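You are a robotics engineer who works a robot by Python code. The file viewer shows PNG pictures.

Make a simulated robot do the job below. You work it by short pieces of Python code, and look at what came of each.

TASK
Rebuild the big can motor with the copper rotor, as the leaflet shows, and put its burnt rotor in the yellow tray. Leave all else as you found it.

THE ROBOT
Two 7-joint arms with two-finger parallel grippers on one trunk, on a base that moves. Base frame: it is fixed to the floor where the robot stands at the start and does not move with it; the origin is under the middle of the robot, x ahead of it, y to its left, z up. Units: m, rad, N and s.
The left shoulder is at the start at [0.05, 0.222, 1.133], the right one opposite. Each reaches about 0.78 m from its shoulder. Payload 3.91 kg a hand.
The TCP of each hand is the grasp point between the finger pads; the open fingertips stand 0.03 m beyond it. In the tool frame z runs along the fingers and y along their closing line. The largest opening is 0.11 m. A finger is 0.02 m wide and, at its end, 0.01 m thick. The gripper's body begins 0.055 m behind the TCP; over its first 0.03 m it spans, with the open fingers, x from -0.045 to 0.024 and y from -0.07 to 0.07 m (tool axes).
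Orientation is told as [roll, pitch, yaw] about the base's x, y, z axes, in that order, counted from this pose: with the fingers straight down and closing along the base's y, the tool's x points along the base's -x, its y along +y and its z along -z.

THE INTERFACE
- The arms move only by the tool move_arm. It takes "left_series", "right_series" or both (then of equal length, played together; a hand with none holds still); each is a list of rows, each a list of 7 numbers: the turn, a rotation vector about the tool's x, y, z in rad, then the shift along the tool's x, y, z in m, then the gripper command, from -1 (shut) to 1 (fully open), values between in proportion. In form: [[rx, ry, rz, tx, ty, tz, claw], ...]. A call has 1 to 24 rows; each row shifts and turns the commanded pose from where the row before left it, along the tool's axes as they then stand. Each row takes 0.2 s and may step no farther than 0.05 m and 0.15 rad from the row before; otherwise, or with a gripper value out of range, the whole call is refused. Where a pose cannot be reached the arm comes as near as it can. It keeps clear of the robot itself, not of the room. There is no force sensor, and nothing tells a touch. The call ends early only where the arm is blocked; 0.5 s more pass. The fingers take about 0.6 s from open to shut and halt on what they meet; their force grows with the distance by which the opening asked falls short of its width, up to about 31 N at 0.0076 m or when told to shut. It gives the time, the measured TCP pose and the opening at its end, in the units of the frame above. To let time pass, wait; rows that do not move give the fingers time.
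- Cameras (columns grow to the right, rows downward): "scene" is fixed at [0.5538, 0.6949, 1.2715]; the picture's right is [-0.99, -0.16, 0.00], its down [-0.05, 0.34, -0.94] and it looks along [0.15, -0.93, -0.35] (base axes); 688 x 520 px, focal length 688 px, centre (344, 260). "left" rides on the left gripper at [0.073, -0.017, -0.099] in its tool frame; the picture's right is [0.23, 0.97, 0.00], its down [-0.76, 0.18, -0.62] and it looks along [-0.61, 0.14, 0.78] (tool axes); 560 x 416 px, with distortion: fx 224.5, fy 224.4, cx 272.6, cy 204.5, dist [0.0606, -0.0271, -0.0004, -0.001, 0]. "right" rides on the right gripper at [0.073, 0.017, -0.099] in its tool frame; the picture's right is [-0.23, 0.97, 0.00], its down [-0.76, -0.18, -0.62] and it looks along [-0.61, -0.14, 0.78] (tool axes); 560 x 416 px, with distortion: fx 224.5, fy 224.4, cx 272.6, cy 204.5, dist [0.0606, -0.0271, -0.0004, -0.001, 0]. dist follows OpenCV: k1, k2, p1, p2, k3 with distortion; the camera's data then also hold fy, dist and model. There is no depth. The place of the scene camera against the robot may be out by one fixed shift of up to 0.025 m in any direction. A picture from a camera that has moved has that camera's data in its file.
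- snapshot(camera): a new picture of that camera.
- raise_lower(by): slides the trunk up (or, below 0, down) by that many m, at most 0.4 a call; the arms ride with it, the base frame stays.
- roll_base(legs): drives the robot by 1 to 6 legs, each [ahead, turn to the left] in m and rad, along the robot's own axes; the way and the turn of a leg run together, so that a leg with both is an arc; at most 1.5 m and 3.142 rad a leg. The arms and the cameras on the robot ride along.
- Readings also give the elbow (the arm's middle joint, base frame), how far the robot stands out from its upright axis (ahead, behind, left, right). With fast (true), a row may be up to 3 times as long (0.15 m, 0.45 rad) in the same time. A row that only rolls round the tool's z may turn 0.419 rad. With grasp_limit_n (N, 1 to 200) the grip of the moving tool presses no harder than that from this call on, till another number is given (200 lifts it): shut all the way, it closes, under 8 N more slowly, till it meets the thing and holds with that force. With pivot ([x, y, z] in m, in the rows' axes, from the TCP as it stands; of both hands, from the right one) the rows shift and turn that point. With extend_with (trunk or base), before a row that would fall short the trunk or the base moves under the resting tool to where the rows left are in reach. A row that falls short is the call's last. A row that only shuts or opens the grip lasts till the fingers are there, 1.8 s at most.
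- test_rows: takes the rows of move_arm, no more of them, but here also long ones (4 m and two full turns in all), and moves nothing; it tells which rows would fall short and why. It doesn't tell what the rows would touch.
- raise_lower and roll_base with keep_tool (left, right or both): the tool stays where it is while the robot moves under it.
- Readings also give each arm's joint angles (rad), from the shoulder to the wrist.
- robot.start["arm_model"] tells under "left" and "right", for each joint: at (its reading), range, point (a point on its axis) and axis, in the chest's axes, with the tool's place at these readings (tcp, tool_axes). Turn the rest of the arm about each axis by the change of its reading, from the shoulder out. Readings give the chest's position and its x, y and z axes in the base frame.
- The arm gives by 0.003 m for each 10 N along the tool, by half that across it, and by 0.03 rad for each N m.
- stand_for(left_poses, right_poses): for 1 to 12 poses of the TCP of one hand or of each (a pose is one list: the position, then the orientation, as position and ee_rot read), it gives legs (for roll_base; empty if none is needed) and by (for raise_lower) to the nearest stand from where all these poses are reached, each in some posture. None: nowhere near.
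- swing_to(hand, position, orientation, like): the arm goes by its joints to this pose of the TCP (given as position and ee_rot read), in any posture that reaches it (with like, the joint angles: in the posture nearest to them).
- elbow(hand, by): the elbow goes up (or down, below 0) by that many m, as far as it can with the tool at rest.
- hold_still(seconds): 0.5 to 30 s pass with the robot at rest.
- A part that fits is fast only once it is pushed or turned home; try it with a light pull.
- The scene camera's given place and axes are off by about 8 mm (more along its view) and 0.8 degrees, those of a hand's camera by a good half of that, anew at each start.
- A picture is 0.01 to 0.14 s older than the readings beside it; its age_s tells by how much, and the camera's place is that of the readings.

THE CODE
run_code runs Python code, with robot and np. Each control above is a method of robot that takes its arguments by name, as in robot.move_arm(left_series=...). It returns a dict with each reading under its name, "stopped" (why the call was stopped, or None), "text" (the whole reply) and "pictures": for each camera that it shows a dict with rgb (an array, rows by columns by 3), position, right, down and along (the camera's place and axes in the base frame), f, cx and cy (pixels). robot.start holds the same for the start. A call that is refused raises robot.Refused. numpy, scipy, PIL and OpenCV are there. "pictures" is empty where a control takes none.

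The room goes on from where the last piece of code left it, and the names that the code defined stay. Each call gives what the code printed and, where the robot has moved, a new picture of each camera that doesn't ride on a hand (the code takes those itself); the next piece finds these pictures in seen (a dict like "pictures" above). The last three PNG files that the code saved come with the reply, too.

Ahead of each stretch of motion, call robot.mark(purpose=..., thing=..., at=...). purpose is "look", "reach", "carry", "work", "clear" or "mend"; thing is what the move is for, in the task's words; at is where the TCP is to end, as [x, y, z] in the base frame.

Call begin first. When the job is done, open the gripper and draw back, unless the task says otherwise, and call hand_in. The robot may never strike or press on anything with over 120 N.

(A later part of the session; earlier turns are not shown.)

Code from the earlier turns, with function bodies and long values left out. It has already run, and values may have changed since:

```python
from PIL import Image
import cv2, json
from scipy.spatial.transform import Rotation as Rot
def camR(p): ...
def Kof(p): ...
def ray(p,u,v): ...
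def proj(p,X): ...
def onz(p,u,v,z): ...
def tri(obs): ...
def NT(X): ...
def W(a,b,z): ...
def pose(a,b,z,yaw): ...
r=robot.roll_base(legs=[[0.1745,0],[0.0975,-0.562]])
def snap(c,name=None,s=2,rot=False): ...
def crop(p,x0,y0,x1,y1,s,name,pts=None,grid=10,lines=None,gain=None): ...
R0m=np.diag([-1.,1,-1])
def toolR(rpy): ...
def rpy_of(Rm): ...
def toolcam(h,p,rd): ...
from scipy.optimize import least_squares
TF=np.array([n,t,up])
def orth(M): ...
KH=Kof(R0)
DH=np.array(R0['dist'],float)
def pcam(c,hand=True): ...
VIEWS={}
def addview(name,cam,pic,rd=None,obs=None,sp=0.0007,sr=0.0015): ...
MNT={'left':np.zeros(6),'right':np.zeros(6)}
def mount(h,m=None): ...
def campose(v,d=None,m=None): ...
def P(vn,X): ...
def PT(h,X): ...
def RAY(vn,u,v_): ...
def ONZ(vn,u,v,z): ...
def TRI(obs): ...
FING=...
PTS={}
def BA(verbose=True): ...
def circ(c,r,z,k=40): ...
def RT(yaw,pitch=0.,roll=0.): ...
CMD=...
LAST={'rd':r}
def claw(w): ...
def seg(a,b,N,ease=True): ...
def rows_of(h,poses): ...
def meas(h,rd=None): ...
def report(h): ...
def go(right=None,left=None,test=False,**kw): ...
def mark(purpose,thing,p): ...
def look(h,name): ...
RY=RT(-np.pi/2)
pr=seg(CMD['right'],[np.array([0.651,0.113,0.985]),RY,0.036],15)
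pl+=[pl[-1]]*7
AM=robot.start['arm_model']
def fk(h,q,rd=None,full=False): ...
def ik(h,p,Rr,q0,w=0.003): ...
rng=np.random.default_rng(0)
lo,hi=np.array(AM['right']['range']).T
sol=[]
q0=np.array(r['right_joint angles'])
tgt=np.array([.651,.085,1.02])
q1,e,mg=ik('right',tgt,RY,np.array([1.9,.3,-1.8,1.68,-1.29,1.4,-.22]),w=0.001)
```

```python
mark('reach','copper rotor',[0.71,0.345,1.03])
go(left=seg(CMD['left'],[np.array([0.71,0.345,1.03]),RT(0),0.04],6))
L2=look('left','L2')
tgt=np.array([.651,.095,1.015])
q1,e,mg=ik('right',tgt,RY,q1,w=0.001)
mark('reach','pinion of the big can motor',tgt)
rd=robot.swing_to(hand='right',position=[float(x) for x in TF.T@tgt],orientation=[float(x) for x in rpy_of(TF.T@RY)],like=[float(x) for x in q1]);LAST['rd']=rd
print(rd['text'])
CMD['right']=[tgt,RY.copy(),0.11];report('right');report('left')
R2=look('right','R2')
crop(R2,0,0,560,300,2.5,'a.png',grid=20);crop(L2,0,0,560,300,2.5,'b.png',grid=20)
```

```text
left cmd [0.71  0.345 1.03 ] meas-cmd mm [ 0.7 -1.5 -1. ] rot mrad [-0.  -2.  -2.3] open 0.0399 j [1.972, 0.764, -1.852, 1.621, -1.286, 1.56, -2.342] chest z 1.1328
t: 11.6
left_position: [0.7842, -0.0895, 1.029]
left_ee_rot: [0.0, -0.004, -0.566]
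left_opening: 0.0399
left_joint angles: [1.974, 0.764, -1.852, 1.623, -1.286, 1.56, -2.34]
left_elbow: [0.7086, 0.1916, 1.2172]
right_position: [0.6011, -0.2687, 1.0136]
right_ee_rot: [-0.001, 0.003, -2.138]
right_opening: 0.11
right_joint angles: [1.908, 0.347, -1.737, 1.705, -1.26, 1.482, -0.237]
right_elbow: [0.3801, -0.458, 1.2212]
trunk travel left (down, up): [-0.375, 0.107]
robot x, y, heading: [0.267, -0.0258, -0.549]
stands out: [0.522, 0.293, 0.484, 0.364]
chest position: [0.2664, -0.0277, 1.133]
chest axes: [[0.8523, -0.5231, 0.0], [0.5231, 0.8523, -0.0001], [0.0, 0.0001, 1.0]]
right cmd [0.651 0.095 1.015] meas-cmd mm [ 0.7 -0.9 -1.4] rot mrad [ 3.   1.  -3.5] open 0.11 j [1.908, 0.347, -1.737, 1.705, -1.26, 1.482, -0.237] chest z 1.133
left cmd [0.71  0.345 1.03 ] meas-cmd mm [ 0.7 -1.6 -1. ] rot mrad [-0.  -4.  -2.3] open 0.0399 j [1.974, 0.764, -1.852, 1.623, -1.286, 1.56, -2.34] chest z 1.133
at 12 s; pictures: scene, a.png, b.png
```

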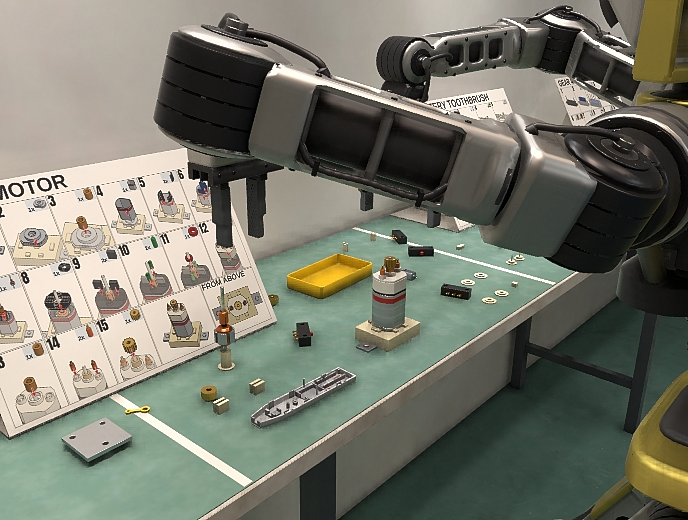

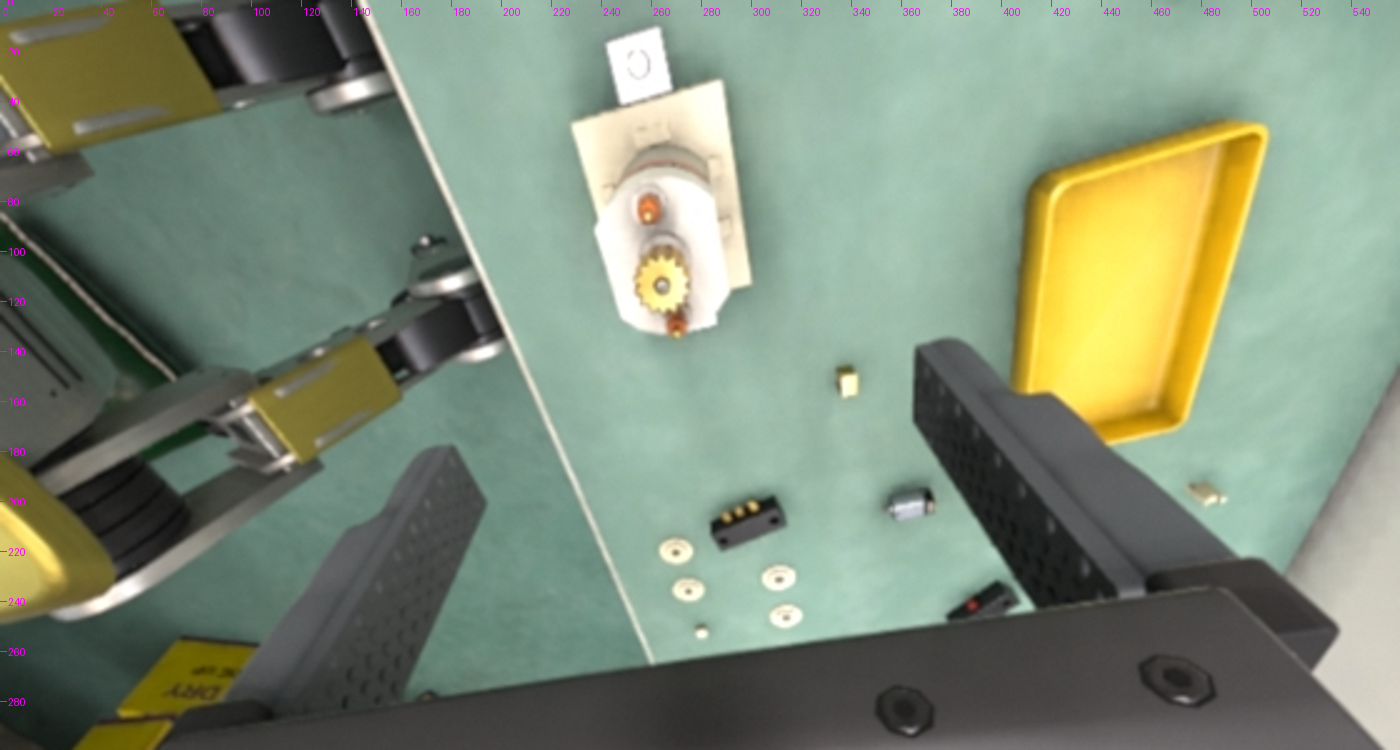

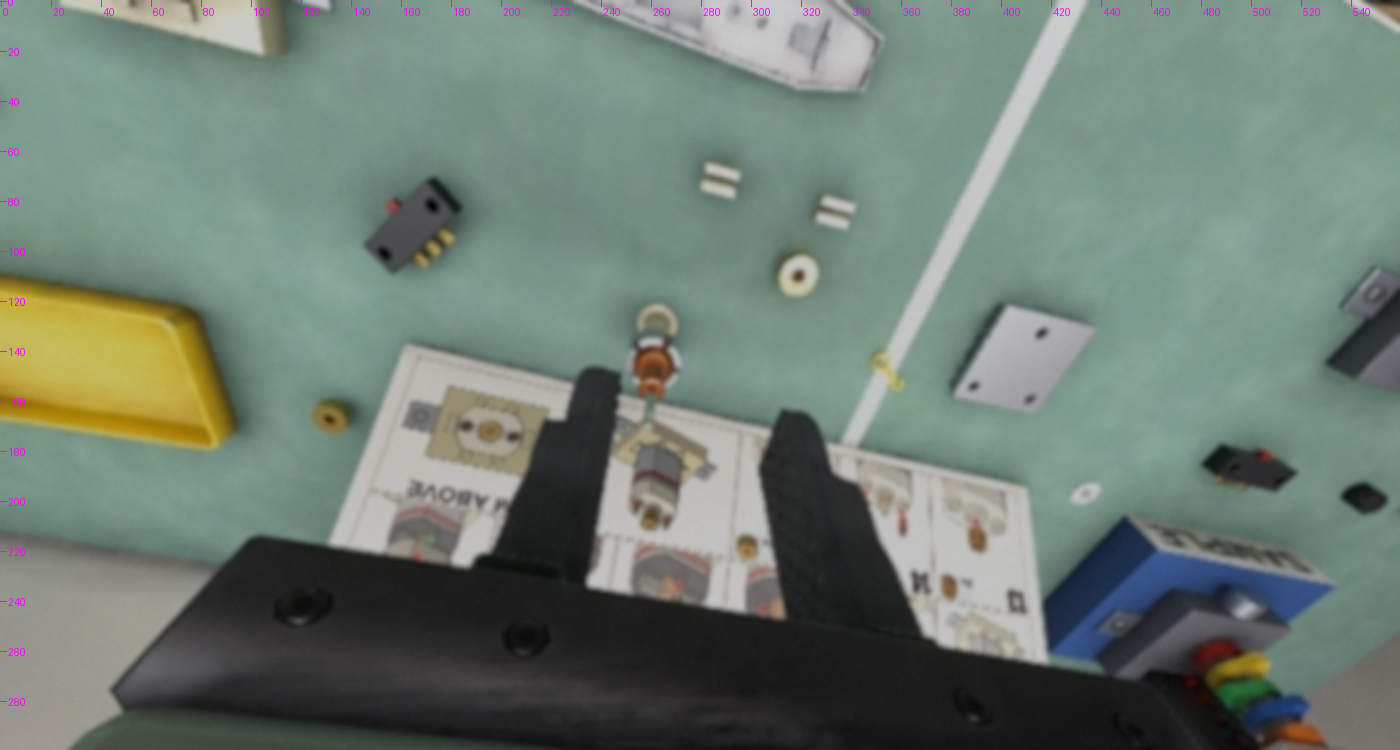

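```python
def show(vn,x0,y0,x1,y1,s,name,names=None,lines=None,**kw):
    names=list(PTS) if names is None else names
    pts=P(vn,np.array([PTS[q] for q in names])) if names else None
    return crop(VIEWS[vn]['pic'],x0,y0,x1,y1,s,name,pts=pts,lines=None if lines is None else [P(vn,l) for l in lines],**kw)
show('R2',215,5,315,145,8,'a.png',names=[])
show('R2',255,140,385,262,8,'b.png',names=[])
show('L2',90,0,345,180,5.5,'c.png',names=[])
for q in PTS: print(q,P('R2',PTS[q])[0].round(1),P('L2',PTS[q])[0].round(1))
```

```text
JNR [250.9 124.1] [ 19.8 -65.2]
JNL [228.1  47. ] [ 95.4 -60.6]
JFL [289.2  29.6] [106.3  23.2]
scL [255.4  23.7] [120.2 -12.1]
scR [276.5 124. ] [ 17.9 -35.4]
BNL [237.5  88.4] [  8.9 -55.2]
d3 [270.4 219.8] [593.3 449.4]
swA [289.  215.5] [199.7 155.6]
swB [309.4 207.3] [ 2.6 41.3]
cube [280.6 252.5] [2906.6 1932.8]
JFR [300.9 111.4] [26.3  3.5]
shaft [264.7 112.3] [-24.5 -18.6]
BFR [292.2 113.9] [-20.7  -2.8]
tLn [242.1  15.2] [128.9 -23.8]
tRn [270.6 132.6] [ 10.5 -46. ]
tRf [286.8 128.5] [ 12.5 -23.1]
swC [361.7 -53.8] [154.9 101.8]
swD [325.2 -82.9] [173.1  82.7]
d4 [275.3 235.4] [1251.9  900.3]
d2 [314.4 246. ] [472.5 312. ]
d1 [311.6 230.6] [172.2 147.7]
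at 12 s; pictures: a.png, b.png, c.png
```

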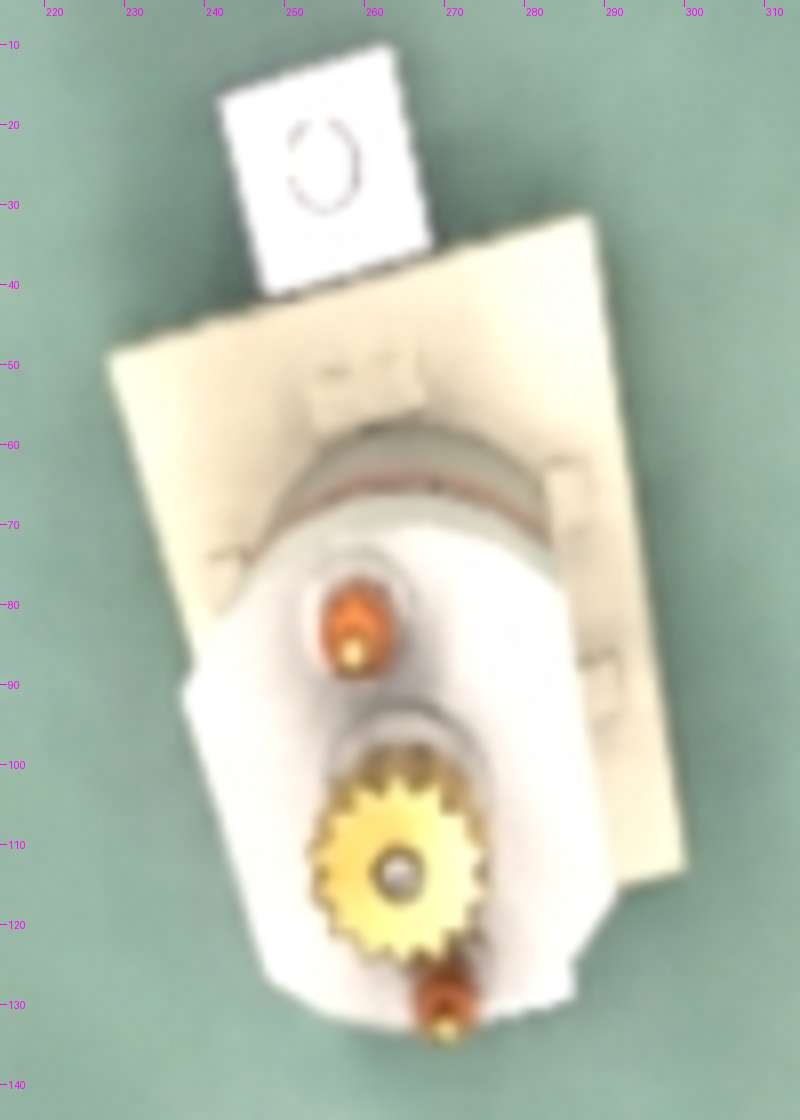

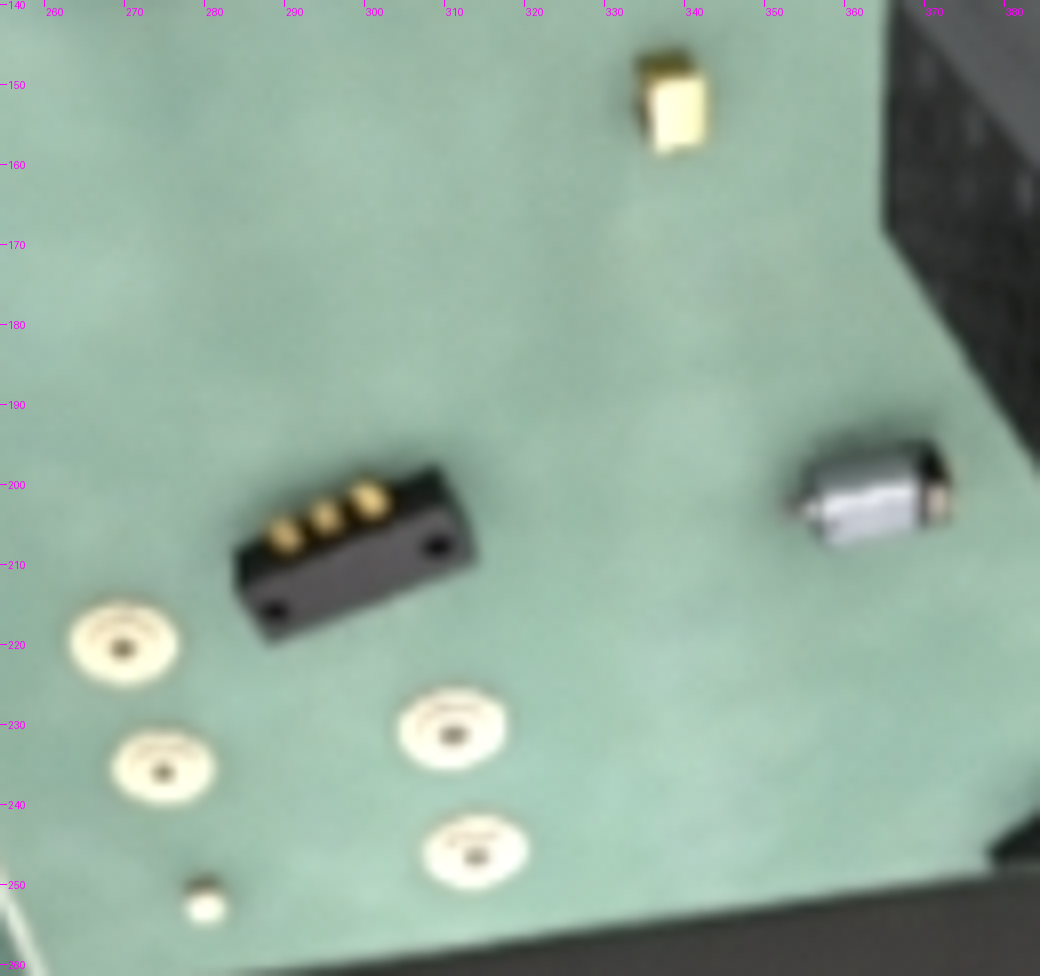

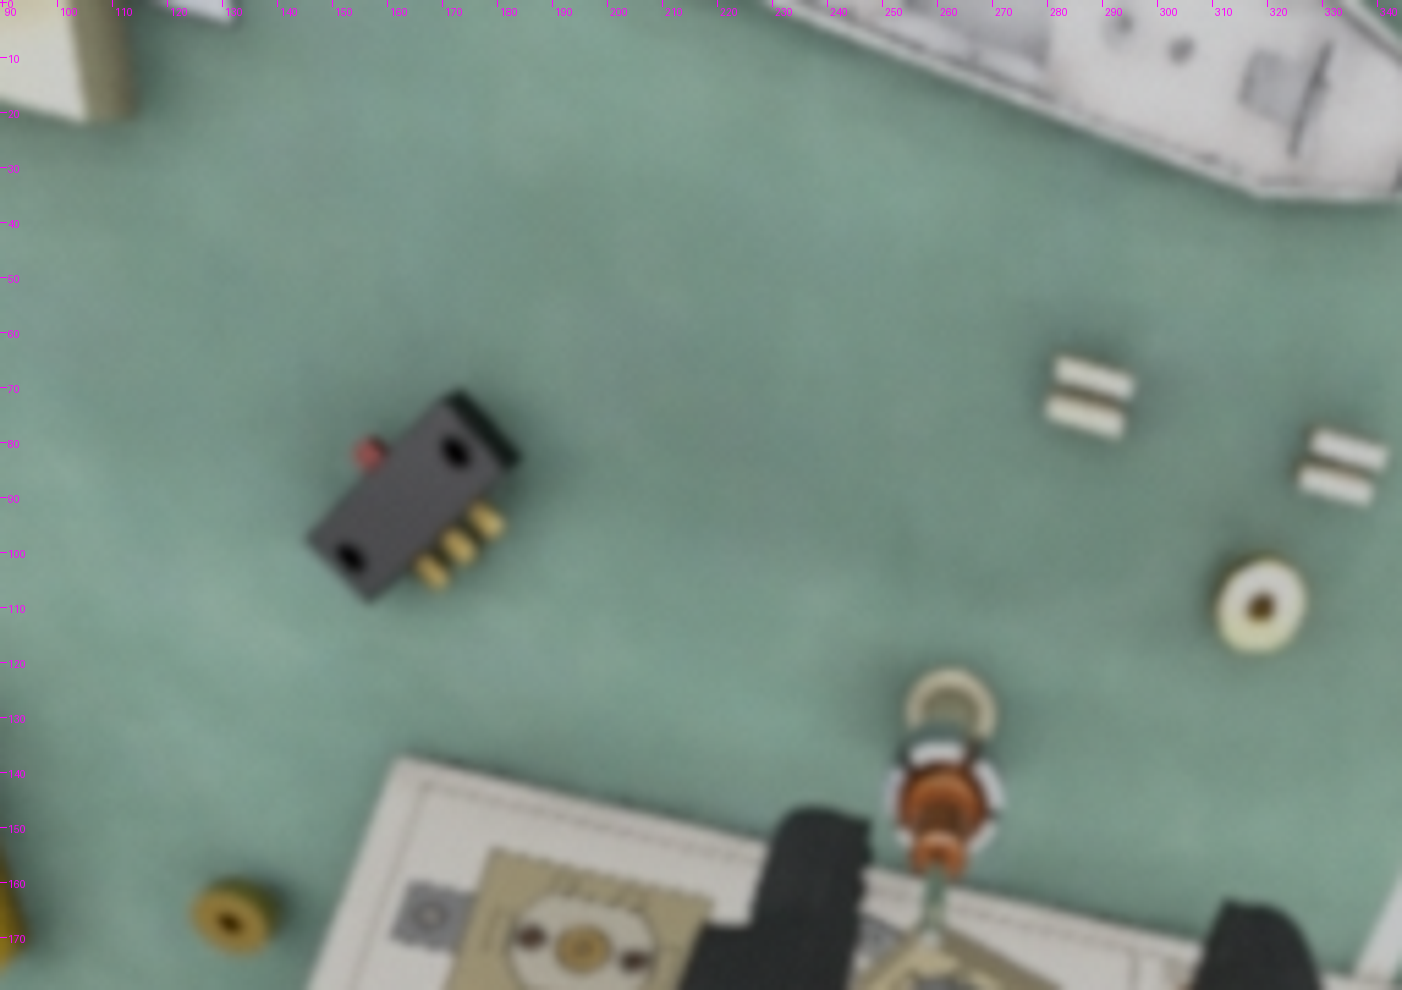

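```python
def cv_(x0,y0,s,**k): return {a:((b[0]/s+x0-.5),(b[1]/s+y0-.5)) for a,b in k.items()}
VIEWS['R2']['obs']={**cv_(215,5,8,JNL=(107,355),JFL=(592,212),JFR=(687,870),tLn=(218,98),tLf=(392,44),scL=(323,166),shaft=(399,875),BNL=(182,693),BNR=(266,978),tRf=(577,998),termL=(353,654),termR=(447,1031)),
 **cv_(255,140,8,d3=(123,649),d4=(164,772),d1=(454,735),d2=(476,857),swA=(274,611),swB=(437,546),cube=(205,907))}
VIEWS['L1']['obs'].update(termR=(154.8,96),termL=(190.5,105),nut=(360,163.3),rtop=(324.5,210.7)); VIEWS['L1']['obs'].pop('rtop')
VIEWS['R1']['obs'].update(termR=(501,161.4),termL=(539.75,154.9));VIEWS['S']['obs'].update(termR=(397,259),termL=(382.3,265.3),nut=(208.5,389.2))
VIEWS['L2']['obs']=cv_(90,0,5.5,swC=(350,557),swD=(456,453),JFL=(88,124),tLf=(232,26),nut=(1262,606))
VIEWS['R0']['obs'].pop('JNR')
BA()
```

```text
left [-0.0031  0.0007  0.0009 -0.0011  0.0016 -0.0049] [ 0.2 -0.5  0.7 -0.1  0.6 -0.9 -1.1  1.6]
right [ 0.0001 -0.0031  0.0098 -0.0032  0.0042  0.0006] [-0.  -0.3 -0.5  0.9 -0.  -0.4  1.   0.8]
L0 [ 0.0001  0.0002 -0.0001  0.0007  0.0001  0.0004] rms 0.27 []
R0 [ 0.0003 -0.0004  0.0004  0.0004 -0.0004 -0.0009] rms 0.23 []
L1 [ 0.0002 -0.0008  0.0007 -0.0005  0.0001  0.    ] rms 0.24 []
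R1 [-0.0005  0.0001 -0.0005 -0.0001  0.0004  0.0007] rms 0.16 []
S [-0.009  -0.0125  0.0026 -0.0021  0.0099 -0.0079] rms 0.22 []
L2 [ 0.0002 -0.0001 -0.0002 -0.0001 -0.      0.0004] rms 0.17 []
R2 [ 0.      0.0008  0.     -0.0001 -0.0002 -0.    ] rms 0.12 []
JNR [0.6187 0.0727 0.8162] 4
JNL [0.6187 0.1528 0.8161] 6
JFL [0.6827 0.1526 0.8162] 5
scL [0.6505 0.1645 0.802 ] 4
scR [0.6495 0.0606 0.8021] 4
BNL [0.6304 0.1281 0.8981] 5
d3 [ 0.6002 -0.107   0.8004] 4
swA [ 0.6371 -0.0932  0.8126] 4
swB [ 0.6737 -0.083   0.8126] 4
cube [ 0.6002 -0.1966  0.804 ] 4
JFR [0.6825 0.0727 0.8162] 3
shaft [0.6504 0.1129 0.9249] 4
BFR [0.6709 0.0983 0.8981] 2
tLn [0.6392 0.1739 0.8002] 3
tLf [0.6621 0.174  0.8002] 3
tRn [0.6391 0.0506 0.8002] 2
tRf [0.6619 0.0511 0.8002] 3
swC [0.7532 0.1925 0.8128] 4
swD [0.7249 0.2168 0.8124] 3
termR [0.6504 0.0945 0.9169] 4
termL [0.6502 0.1307 0.9171] 4
nut [0.7132 0.4045 0.81  ] 3
BNR [0.6302 0.098  0.8982] 2
d4 [ 0.6001 -0.1489  0.8004] 3
d2 [ 0.67   -0.197   0.8004] 3
d1 [ 0.6702 -0.1521  0.8004] 3
at 12 s; pictures: none, as the robot has not moved
```

```python
def offs(vn):
    v=VIEWS[vn];return v['p']-v['cmd'][0],Rot.from_matrix(v['R']@v['cmd'][1].T).as_rotvec()
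print(offs('R2'),offs('L2'))
AX=np.array([0.6504,0.1129])
mark('reach','pinion',[*AX,0.9445])
go(seg(CMD['right'],[np.array([0.650,0.113,0.963]),RY,0.03],5))
R3=look('right','R3')
show('R3',200,0,360,240,5,'a.png',names=[])
for q in PTS: print(q,P('R3',PTS[q])[0].round(1))
```

```text
(array([ 0.001 ,  0.0001, -0.0007]), array([ 0.0039,  0.0013, -0.0029])) (array([ 0.    , -0.0015, -0.001 ]), array([-0.0007, -0.0011, -0.0023]))
right cmd [0.65  0.113 0.963] meas-cmd mm [-2.1  0.3 -1.4] rot mrad [-3.  -2.  -1.5] open 0.0298 j [1.817, 0.283, -1.796, 1.705, -1.356, 1.395, -0.182] chest z 1.133
JNR [254.6 156.4]
JNL [230.   77.1]
JFL [300.   58.2]
scL [261.1  50.3]
scR [282.7 154.6]
BNL [242.3 136.3]
d3 [273.8 248.6]
swA [294.5 245.5]
swB [316.9 237.6]
cube [284.2 280. ]
JFR [310.6 144.2]
shaft [275.8 168.9]
BFR [306. 162.]
tLn [246.1  40.7]
tRn [276.1 162.9]
tRf [294.1 158.7]
swC [388.2 -33.9]
swD [346.8 -69.7]
d4 [278.9 263.5]
d2 [320.4 273.5]
d1 [318.  258.9]
tLf [271.2  33.2]
termR [281.2 185.3]
termL [268.9 137.4]
nut [  1456.4 118188.6]
BNR [254.1 173. ]
at 13 s; pictures: scene, a.png
```

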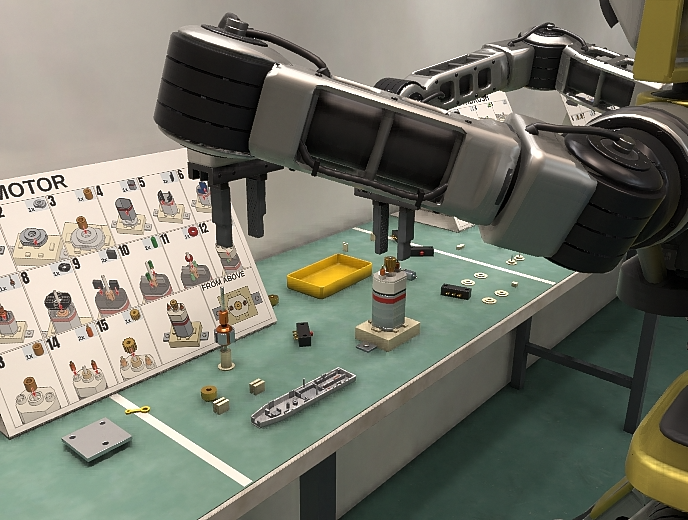

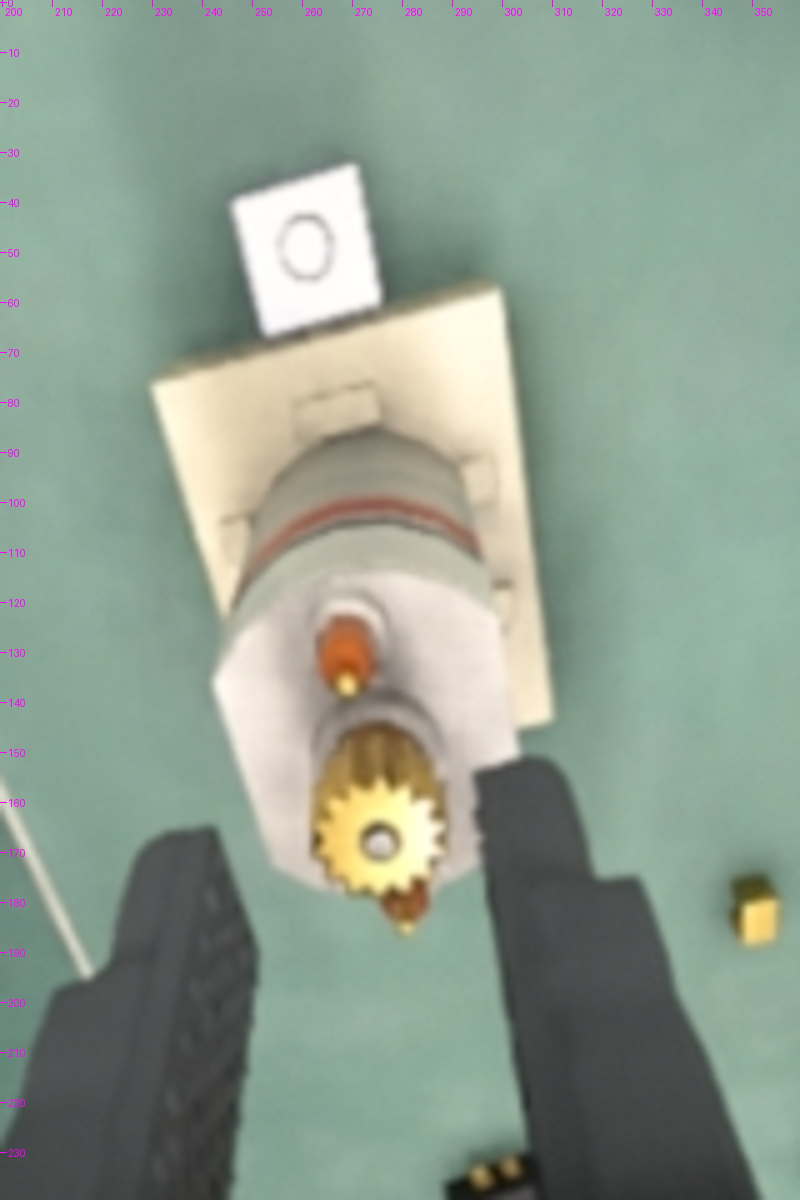

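```python
from scipy.ndimage import map_coordinates, gaussian_filter
def gray(vn):
    v=VIEWS[vn]
    if 'g' not in v: v['g']=gaussian_filter(v['pic']['rgb'].astype(float),(0.5,0.5,0))
    return v['g']
def samp(g,q): return np.stack([map_coordinates(g[...,c],[q[:,1],q[:,0]],order=1,mode='nearest') for c in range(3)],1)
def rays(vn,uv):
    c,Rr=campose(VIEWS[vn]);q=cv2.undistortPoints(uv.reshape(-1,1,2).astype(float),KH,DH)[:,0];return c,np.c_[q,np.ones(len(q))]@Rr.T
def track(vn,ref,X,rad=6,sr=5):
    c,Rr=campose(VIEWS[vn])
    cc=(X-c)@Rr
    if cc[2]<0.02 or abs(cc[0]/cc[2])>1.3 or abs(cc[1]/cc[2])>1: return None
    u0=P(vn,X)[0]
    if not(rad+1<u0[0]<558-rad and rad+1<u0[1]<330): return None
    gx,gy=np.meshgrid(np.arange(-rad,rad+1.),np.arange(-rad,rad+1.));m=(gx**2+gy**2<=rad*rad+1);off=np.c_[gx[m],gy[m]]
    o,d=rays(vn,u0+off);Xp=o+d*((X[2]-o[2])/d[:,2])[:,None]
    T=samp(gray(ref),P(ref,Xp));T=T-T.mean(0);T/=np.linalg.norm(T)+1e-9
    g=gray(vn)
    def sc(s):
        I=samp(g,u0+off+s);I=I-I.mean(0);return float((I*T).sum()/(np.linalg.norm(I)+1e-9))
    S=[(sc(np.array([a,b])),a,b) for a in range(-sr,sr+1) for b in range(-sr,sr+1)];b=max(S)
    s=np.array(b[1:],float)
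    for h in(0.6,0.3,0.2):
        G=np.array([[a,b] for a in(-h,0,h) for b in(-h,0,h)]);f=np.array([sc(s+x) for x in G])
        A=np.c_[np.ones(9),G,G**2,G[:,0]*G[:,1]];k=np.linalg.lstsq(A,f,rcond=None)[0]
        Hh=np.array([[2*k[3],k[5]],[k[5],2*k[4]]])
        if np.linalg.eigvalsh(Hh).max()>=0: return None
        s=s+np.clip(-np.linalg.solve(Hh,k[1:3]),-.7,.7)
    return u0+s,sc(s)
STATIC=['JNR','JNL','JFL','JFR','scL','scR','tLn','tLf','tRn','tRf','d1','d2','d3','d4','swA','swB','swC','swD','cube','nut']
def pnp(vn,sig=0.25):
    v=VIEWS[vn];nm=[q for q in v['obs'] if q in PTS];X=np.array([PTS[q] for q in nm]);U=np.array([v['obs'][q] for q in nm])
    def f(d):
        c,Rr=campose(v,d);return np.r_[d/np.array([v['sp']*1.3]*3+[v['sr']*1.3]*3),((pcam((X-c)@Rr)-U)/sig).ravel()]
    s=least_squares(f,v['d'],x_scale=1e-3,loss='cauchy',f_scale=2.);v['d']=s.x;v['p']=v['p0']+s.x[:3];v['R']=Rot.from_rotvec(s.x[3:]).as_matrix()@v['R0']
    return nm,P(vn,X)-U
def loc(vn,extra=(),thr=0.9,quiet=False):
    v=VIEWS[vn];man=dict(v.get('man',{}))
    for it in range(2):
        c=campose(v)[0];obs=dict(man)
        for q in list(STATIC)+list(extra):
            if q not in PTS or q in man: continue
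            X=PTS[q];dv=(c-X)/np.linalg.norm(c-X)
            cand=sorted([(-(campose(w)[0]-X)@dv/np.linalg.norm(campose(w)[0]-X)+(0.03 if w['cam']!=v['cam'] else 0),k) for k,w in VIEWS.items() if k!=vn and w['cam']!='scene' and q in w['obs'] and w.get('ref',True)])
            for _,k in cand[:2]:
                t_=track(vn,k,X,sr=5 if it==0 else 2)
                if t_ and t_[1]>thr: obs[q]=tuple(t_[0]);break
        v['obs']=obs
        if len(obs)<3: print('few',obs);return
        nm,e=pnp(vn)
    for q,ee in zip(nm,e):
        if abs(ee).max()>1.0: v['obs'].pop(q)
    nm,e=pnp(vn)
    if not quiet:
        print(vn,len(nm),nm,'rms',np.sqrt((e**2).mean()).round(2))
        if 'cmd' in v: print('  TCP',v['p'],'true-cmd mm',(offs(vn)[0]*1e3).round(2),'mrad',(offs(vn)[1]*1e3).round(1),' tip',v['p']+.03*v['R'][:,2])
loc('R3',extra=['shaft','termL','termR','BNL','BNR'])
print('shaft in tool',(PTS['shaft']-VIEWS['R3']['p'])@VIEWS['R3']['R'])
w=0.0298/2
crop(R3,215,130,335,230,10,'a.png',lines=[PT('right',[[.01,s*w,-.01],[.01,s*w,.03],[-.01,s*w,.03],[-.01,s*w,-.01]]) for s in(-1,1)]+[P('R3',circ(AX,.0085,.9245)),P('R3',circ(AX,.0085,.9125))],gain=0.6)
```

```text
R3 9 ['JNL', 'JFL', 'JFR', 'tLn', 'tLf', 'd3', 'swA', 'BNL', 'BNR'] rms 0.09
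  TCP [0.6479 0.1133 0.9611] true-cmd mm [-2.14  0.33 -1.9 ] mrad [-3.3 -2.8  1.6]  tip [0.6479 0.1132 0.9311]
shaft in tool [-0.0004  0.0024  0.0362]
at 13 s; pictures: a.png
```

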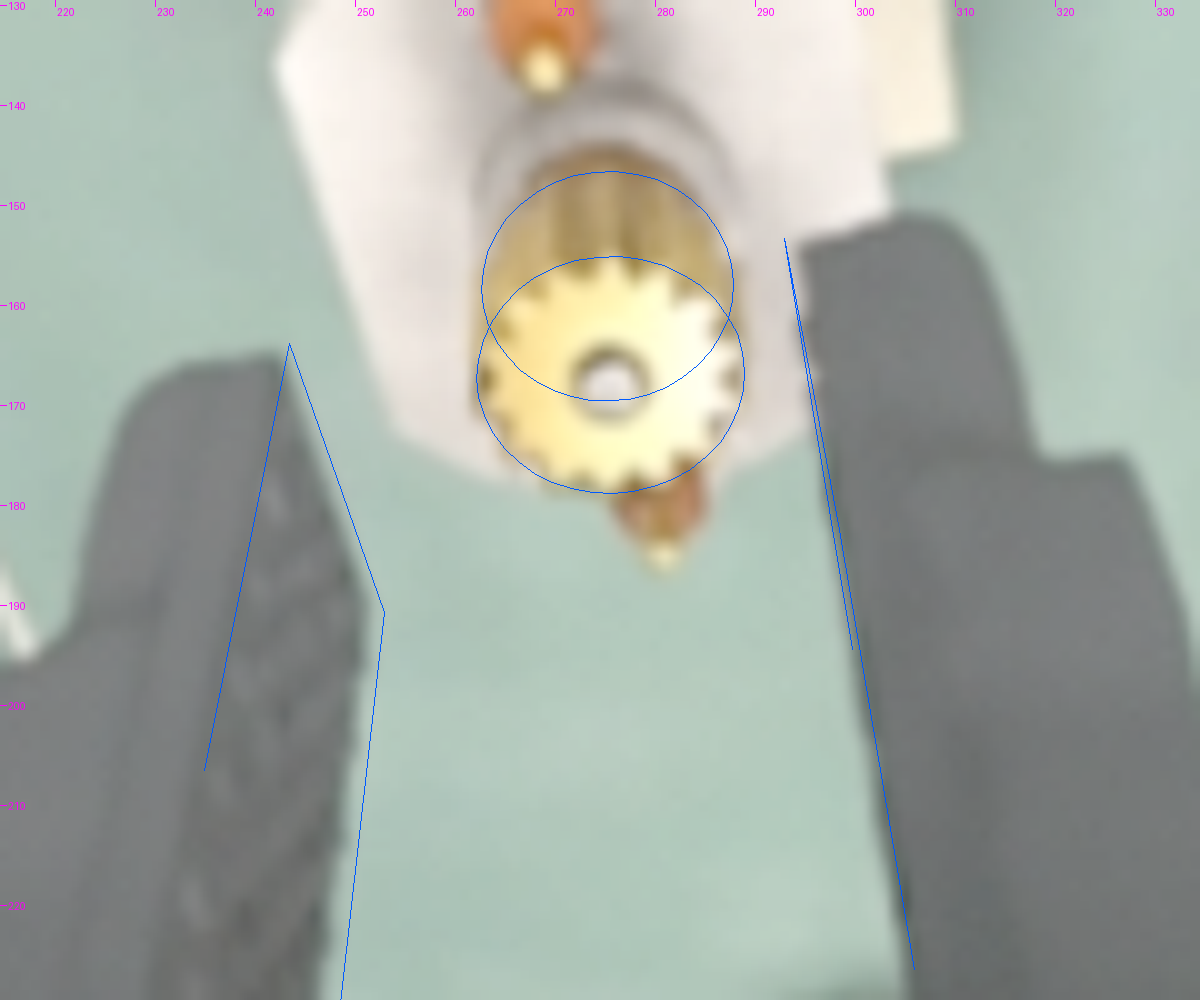

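```python
# finger model with a free outward offset of the seen pad faces
FOBS={'right':[(1,1,.11,365.75,137.6),(-1,1,.11,365.1,167.9),(1,-1,.11,180.75,177.3),(-1,-1,.11,194.2,201.1),(1,-1,.0298,242.0,164.9),(-1,-1,.0298,251.1,190.7),(1,1,.0298,294.4,154.0)],
      'left':[(1,-1,.11,189.5,135.75),(-1,-1,.11,188.9,165.1),(1,1,.11,361.4,174.5),(-1,1,.11,349.5,195.75),(1,-1,.0399,247.5,148.8),(1,1,.0399,312.3,163.0),(-1,1,.0399,303.3,186)]}
def setfing(dy,hx,z):
    for h in FOBS: FING[h]=[([a*hx,b*(w/2+dy),z],(u,v)) for a,b,w,u,v in FOBS[h]]
def f(x):
    out=[]
    for i,h in enumerate(['left','right']):
        m=MNT[h].copy();m[:3]=x[3*i:3*i+3];mp,mR=mount(h,m)
        X=np.array([[a*x[7],b*(w/2+x[6]),0.0297] for a,b,w,u,v in FOBS[h]]);out.append((pcam((X-mp)@mR)-np.array([o[3:] for o in FOBS[h]])).ravel())
    return np.concatenate(out)
s=least_squares(f,np.r_[MNT['left'][:3],MNT['right'][:3],0,.01],x_scale=1e-3);print(s.x,s.fun.round(1))
setfing(s.x[6],s.x[7],0.0297)
VIEWS['R3']['obs'].update(shaft=(275.5,167.8),termL=(268.4,136.3),termR=(280.8,185.0))
BA(False);print(MNT,PTS['shaft'],offs('R2'),offs('R3'))
AX=PTS['shaft'][:2].copy()
def aim(h,vn,p,Rr,w,rot=True):
    o,rv=offs(vn)
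    return [np.array(p)-o,(Rot.from_rotvec(-rv).as_matrix()@Rr if rot else Rr),w]
ZS=PTS['shaft'][2]
go(seg(CMD['right'],aim('right','R3',[*AX,ZS+0.0197],RY,0.026,rot=False),3))
R4=look('right','R4');loc('R4',extra=['termL','BNL','BNR'])
show('R4',200,100,360,240,7,'a.png',names=['shaft'])
```

```text
[-0.0031  0.0017 -0.0024  0.0002 -0.0025  0.0069  0.0013  0.0096] [-0.1 -0.1  0.4 -1.4  0.5 -0.5 -0.4  0.7  0.2  0.1 -0.1  0.3 -0.5  1.1  0.2  0.5 -0.2 -0.1 -0.2  0.3  0.1  0.1 -0.1  0.  -0.1 -0.5  0.3 -0.3]
{'left': array([-0.0035,  0.0015, -0.002 , -0.0027,  0.0035, -0.0041]), 'right': array([ 0.0001, -0.0025,  0.0072, -0.0032,  0.0042,  0.0006])} [0.6501 0.1133 0.9269] (array([ 0.0005, -0.0003, -0.0007]), array([ 0.0041,  0.0015, -0.0031])) (array([-0.0026, -0.0001, -0.002 ]), array([-0.0031, -0.002 ,  0.0011]))
right cmd [0.6527 0.1134 0.9486] meas-cmd mm [-0.6 -0.4 -0.5] rot mrad [-5.  -0.   0.5] open 0.0259 j [1.806, 0.269, -1.831, 1.682, -1.363, 1.36, -0.197] chest z 1.1331
R4 8 ['JNL', 'JFL', 'JFR', 'tLn', 'tLf', 'd3', 'swA', 'BNL'] rms 0.22
  TCP [0.6524 0.1143 0.9476] true-cmd mm [-0.25  0.89 -1.05] mrad [-3.7 -0.6  2.7]  tip [0.6524 0.1142 0.9176]
at 14 s; pictures: scene, a.png
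```

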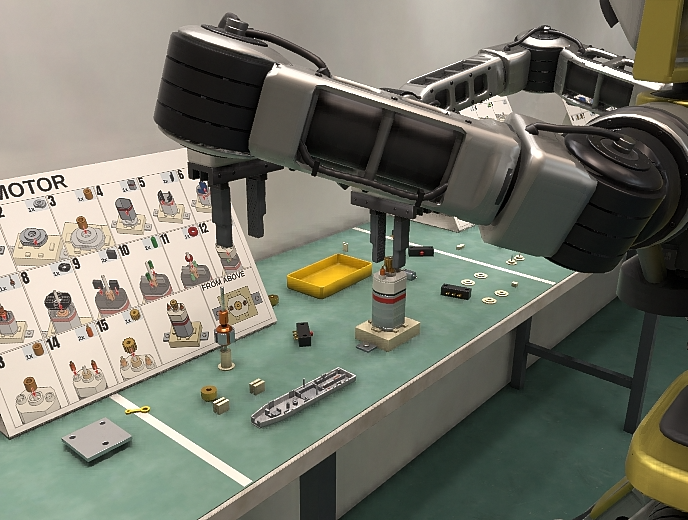

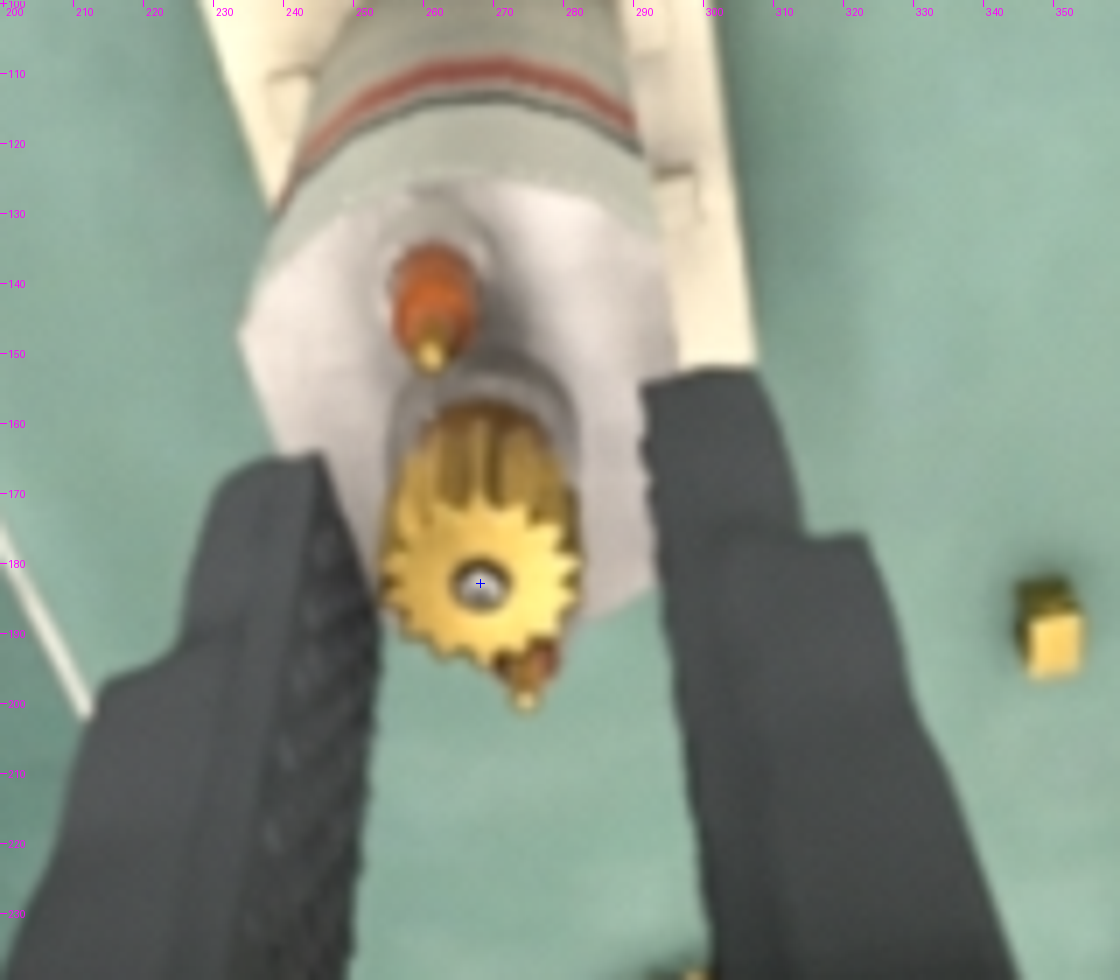

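```python
R4b=look('right','R4b');loc('R4b',extra=['termL','BNL','BNR'])
print(R4['position'],R4b['position'],R4['age_s'],R4b['age_s'])
for k in ['R2','R3','R4']:
    v=VIEWS[k];a,b=fk('right',v['rd']['right_joint angles'],v['rd']);print(k,'fk-cmd',(a-v['cmd'][0])*1e3,Rot.from_matrix(b@v['cmd'][1].T).as_rotvec()*1e3,'read-cmd',(meas('right',v['rd'])[0]-v['cmd'][0])*1e3,'vis',offs(k)[0]*1e3,offs(k)[1]*1e3,v['rd']['chest position'],v['rd']['robot x, y, heading'])
```

```text
R4b 8 ['JNL', 'JFL', 'JFR', 'tLn', 'tLf', 'd3', 'swA', 'BNL'] rms 0.04
  TCP [0.6525 0.1144 0.9477] true-cmd mm [-0.18  0.96 -0.95] mrad [-3.9 -0.   2.6]  tip [0.6525 0.1143 0.9177]
[ 0.6668 -0.1989  1.0463] [ 0.6668 -0.1989  1.0463] 0.026 0.026
R2 fk-cmd [ 0.8178 -1.3664  0.9172] [ 2.7109  1.6298 -2.7684] read-cmd [ 0.6674 -0.9227 -1.4   ] vis [ 0.4573 -0.3456 -0.7012] [ 4.1427  1.455  -3.0908] [0.2664, -0.0277, 1.133] [0.267, -0.0258, -0.549]
R3 fk-cmd [-1.9351 -1.5569 -0.9542] [-5.6439 -1.471   0.2838] read-cmd [-2.1099  0.3395 -1.4   ] vis [-2.5782 -0.0825 -1.9966] [-3.1274 -2.0073  1.1016] [0.2663, -0.0278, 1.133] [0.2669, -0.0258, -0.549]
R4 fk-cmd [ 0.5002 -0.6871 -0.0555] [-5.0222  0.121   0.244 ] read-cmd [-0.5659 -0.3889 -0.5367] vis [-0.2539  0.8924 -1.0484] [-3.7219 -0.6026  2.6704] [0.2664, -0.0277, 1.1331] [0.2669, -0.0257, -0.549]
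at 14 s; pictures: none, as the robot has not moved
```

```python
VIEWS['R4b']['ref']=False
HIST=[]
a=aim('right','R4',[*AX,ZS+0.0197],RY,0.021,rot=False)
go(seg(CMD['right'],a,2))
R5=look('right','R5');loc('R5',extra=['termL','BNL','BNR'])
print('shaft in tool',(PTS['shaft']-VIEWS['R5']['p'])@VIEWS['R5']['R'])
show('R5',200,100,360,240,7,'a.png',names=['shaft'])
```

```text
right cmd [0.6503 0.1125 0.9477] meas-cmd mm [-0.2 -0.6 -1.1] rot mrad [-3.  -0.   0.5] open 0.021 j [1.806, 0.274, -1.831, 1.696, -1.367, 1.358, -0.188] chest z 1.1331
R5 8 ['JNL', 'JFL', 'JFR', 'tLn', 'tLf', 'd3', 'swA', 'BNL'] rms 0.15
  TCP [0.6503 0.113  0.9472] true-cmd mm [-0.08  0.54 -0.52] mrad [-3.9 -0.5  2. ]  tip [0.6503 0.1129 0.9172]
shaft in tool [ 0.0004 -0.0002  0.0202]
at 15 s; pictures: scene, a.png
```

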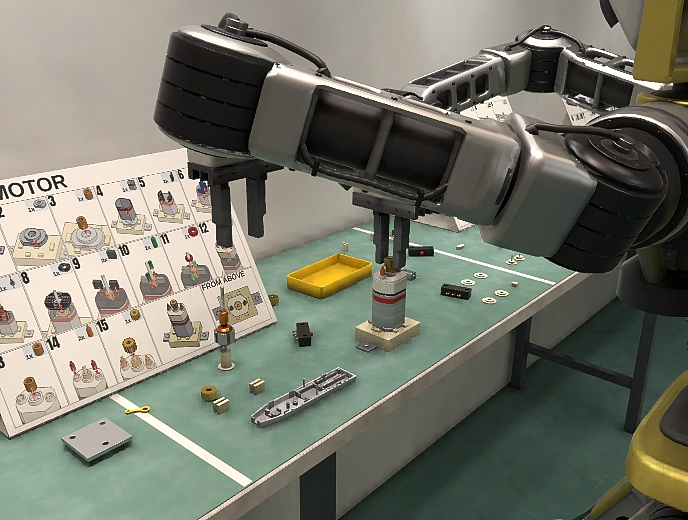

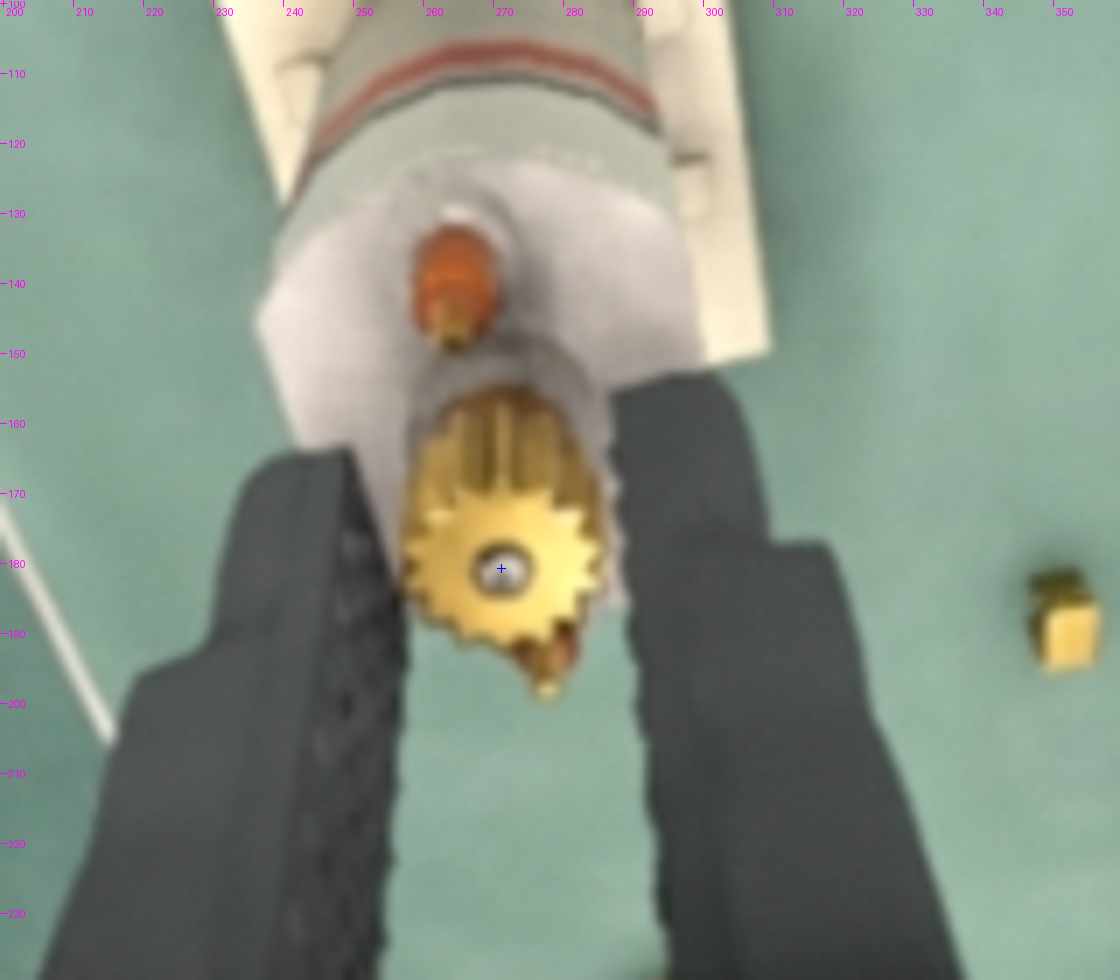

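```python
def here(h,dz=0.,w=None,dn=0.,dt=0.): return [CMD[h][0]+np.array([dn,dt,dz]),CMD[h][1].copy(),CMD[h][2] if w is None else w]
mark('work','pinion: pull it off the shaft',CMD['right'][0]+[0,0,.03])
go([here('right',w=0.0)])
R6=look('right','R6');loc('R6',extra=['termL','BNL','BNR']);S6=snap('scene')
go(seg(CMD['right'],here('right',dz=0.006),3))
R7=look('right','R7');loc('R7');S7=snap('scene')
def side(ims,name):
    W_=sum(i.width for i in ims);o=Image.new('RGB',(W_,max(i.height for i in ims)));x=0
    for i in ims: o.paste(i,(x,0));x+=i.width
    o.save(name)
side([show(k,220,90,330,220,6,None,names=['shaft','termL','BNL']) for k in('R6','R7')],'a.png')
side([crop(s,360,235,425,345,9,None) for s in(S6,S7)],'b.png')
```

```text
right cmd [0.6503 0.1125 0.9477] meas-cmd mm [-0.4 -0.5 -1. ] rot mrad [-3.  -0.   0.5] open 0.0161 j [1.808, 0.274, -1.831, 1.696, -1.365, 1.358, -0.19] chest z 1.1331
R6 7 ['JNL', 'JFL', 'JFR', 'tLn', 'tLf', 'd3', 'BNL'] rms 0.04
  TCP [0.6502 0.113  0.9472] true-cmd mm [-0.16  0.55 -0.51] mrad [-4.2  0.1  2.3]  tip [0.6502 0.1129 0.9172]
right cmd [0.6503 0.1125 0.9537] meas-cmd mm [1.6 1.  0.2] rot mrad [-3.  -0.   0.5] open 0.0161 j [1.815, 0.274, -1.822, 1.691, -1.356, 1.368, -0.194] chest z 1.1331
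R7 6 ['JNL', 'JFL', 'JFR', 'tLn', 'tLf', 'd3'] rms 0.05
  TCP [0.6511 0.1135 0.9531] true-cmd mm [ 0.77  1.01 -0.62] mrad [-3.7  0.9  2.3]  tip [0.6511 0.1134 0.9231]
at 16 s; pictures: scene, a.png, b.png
```

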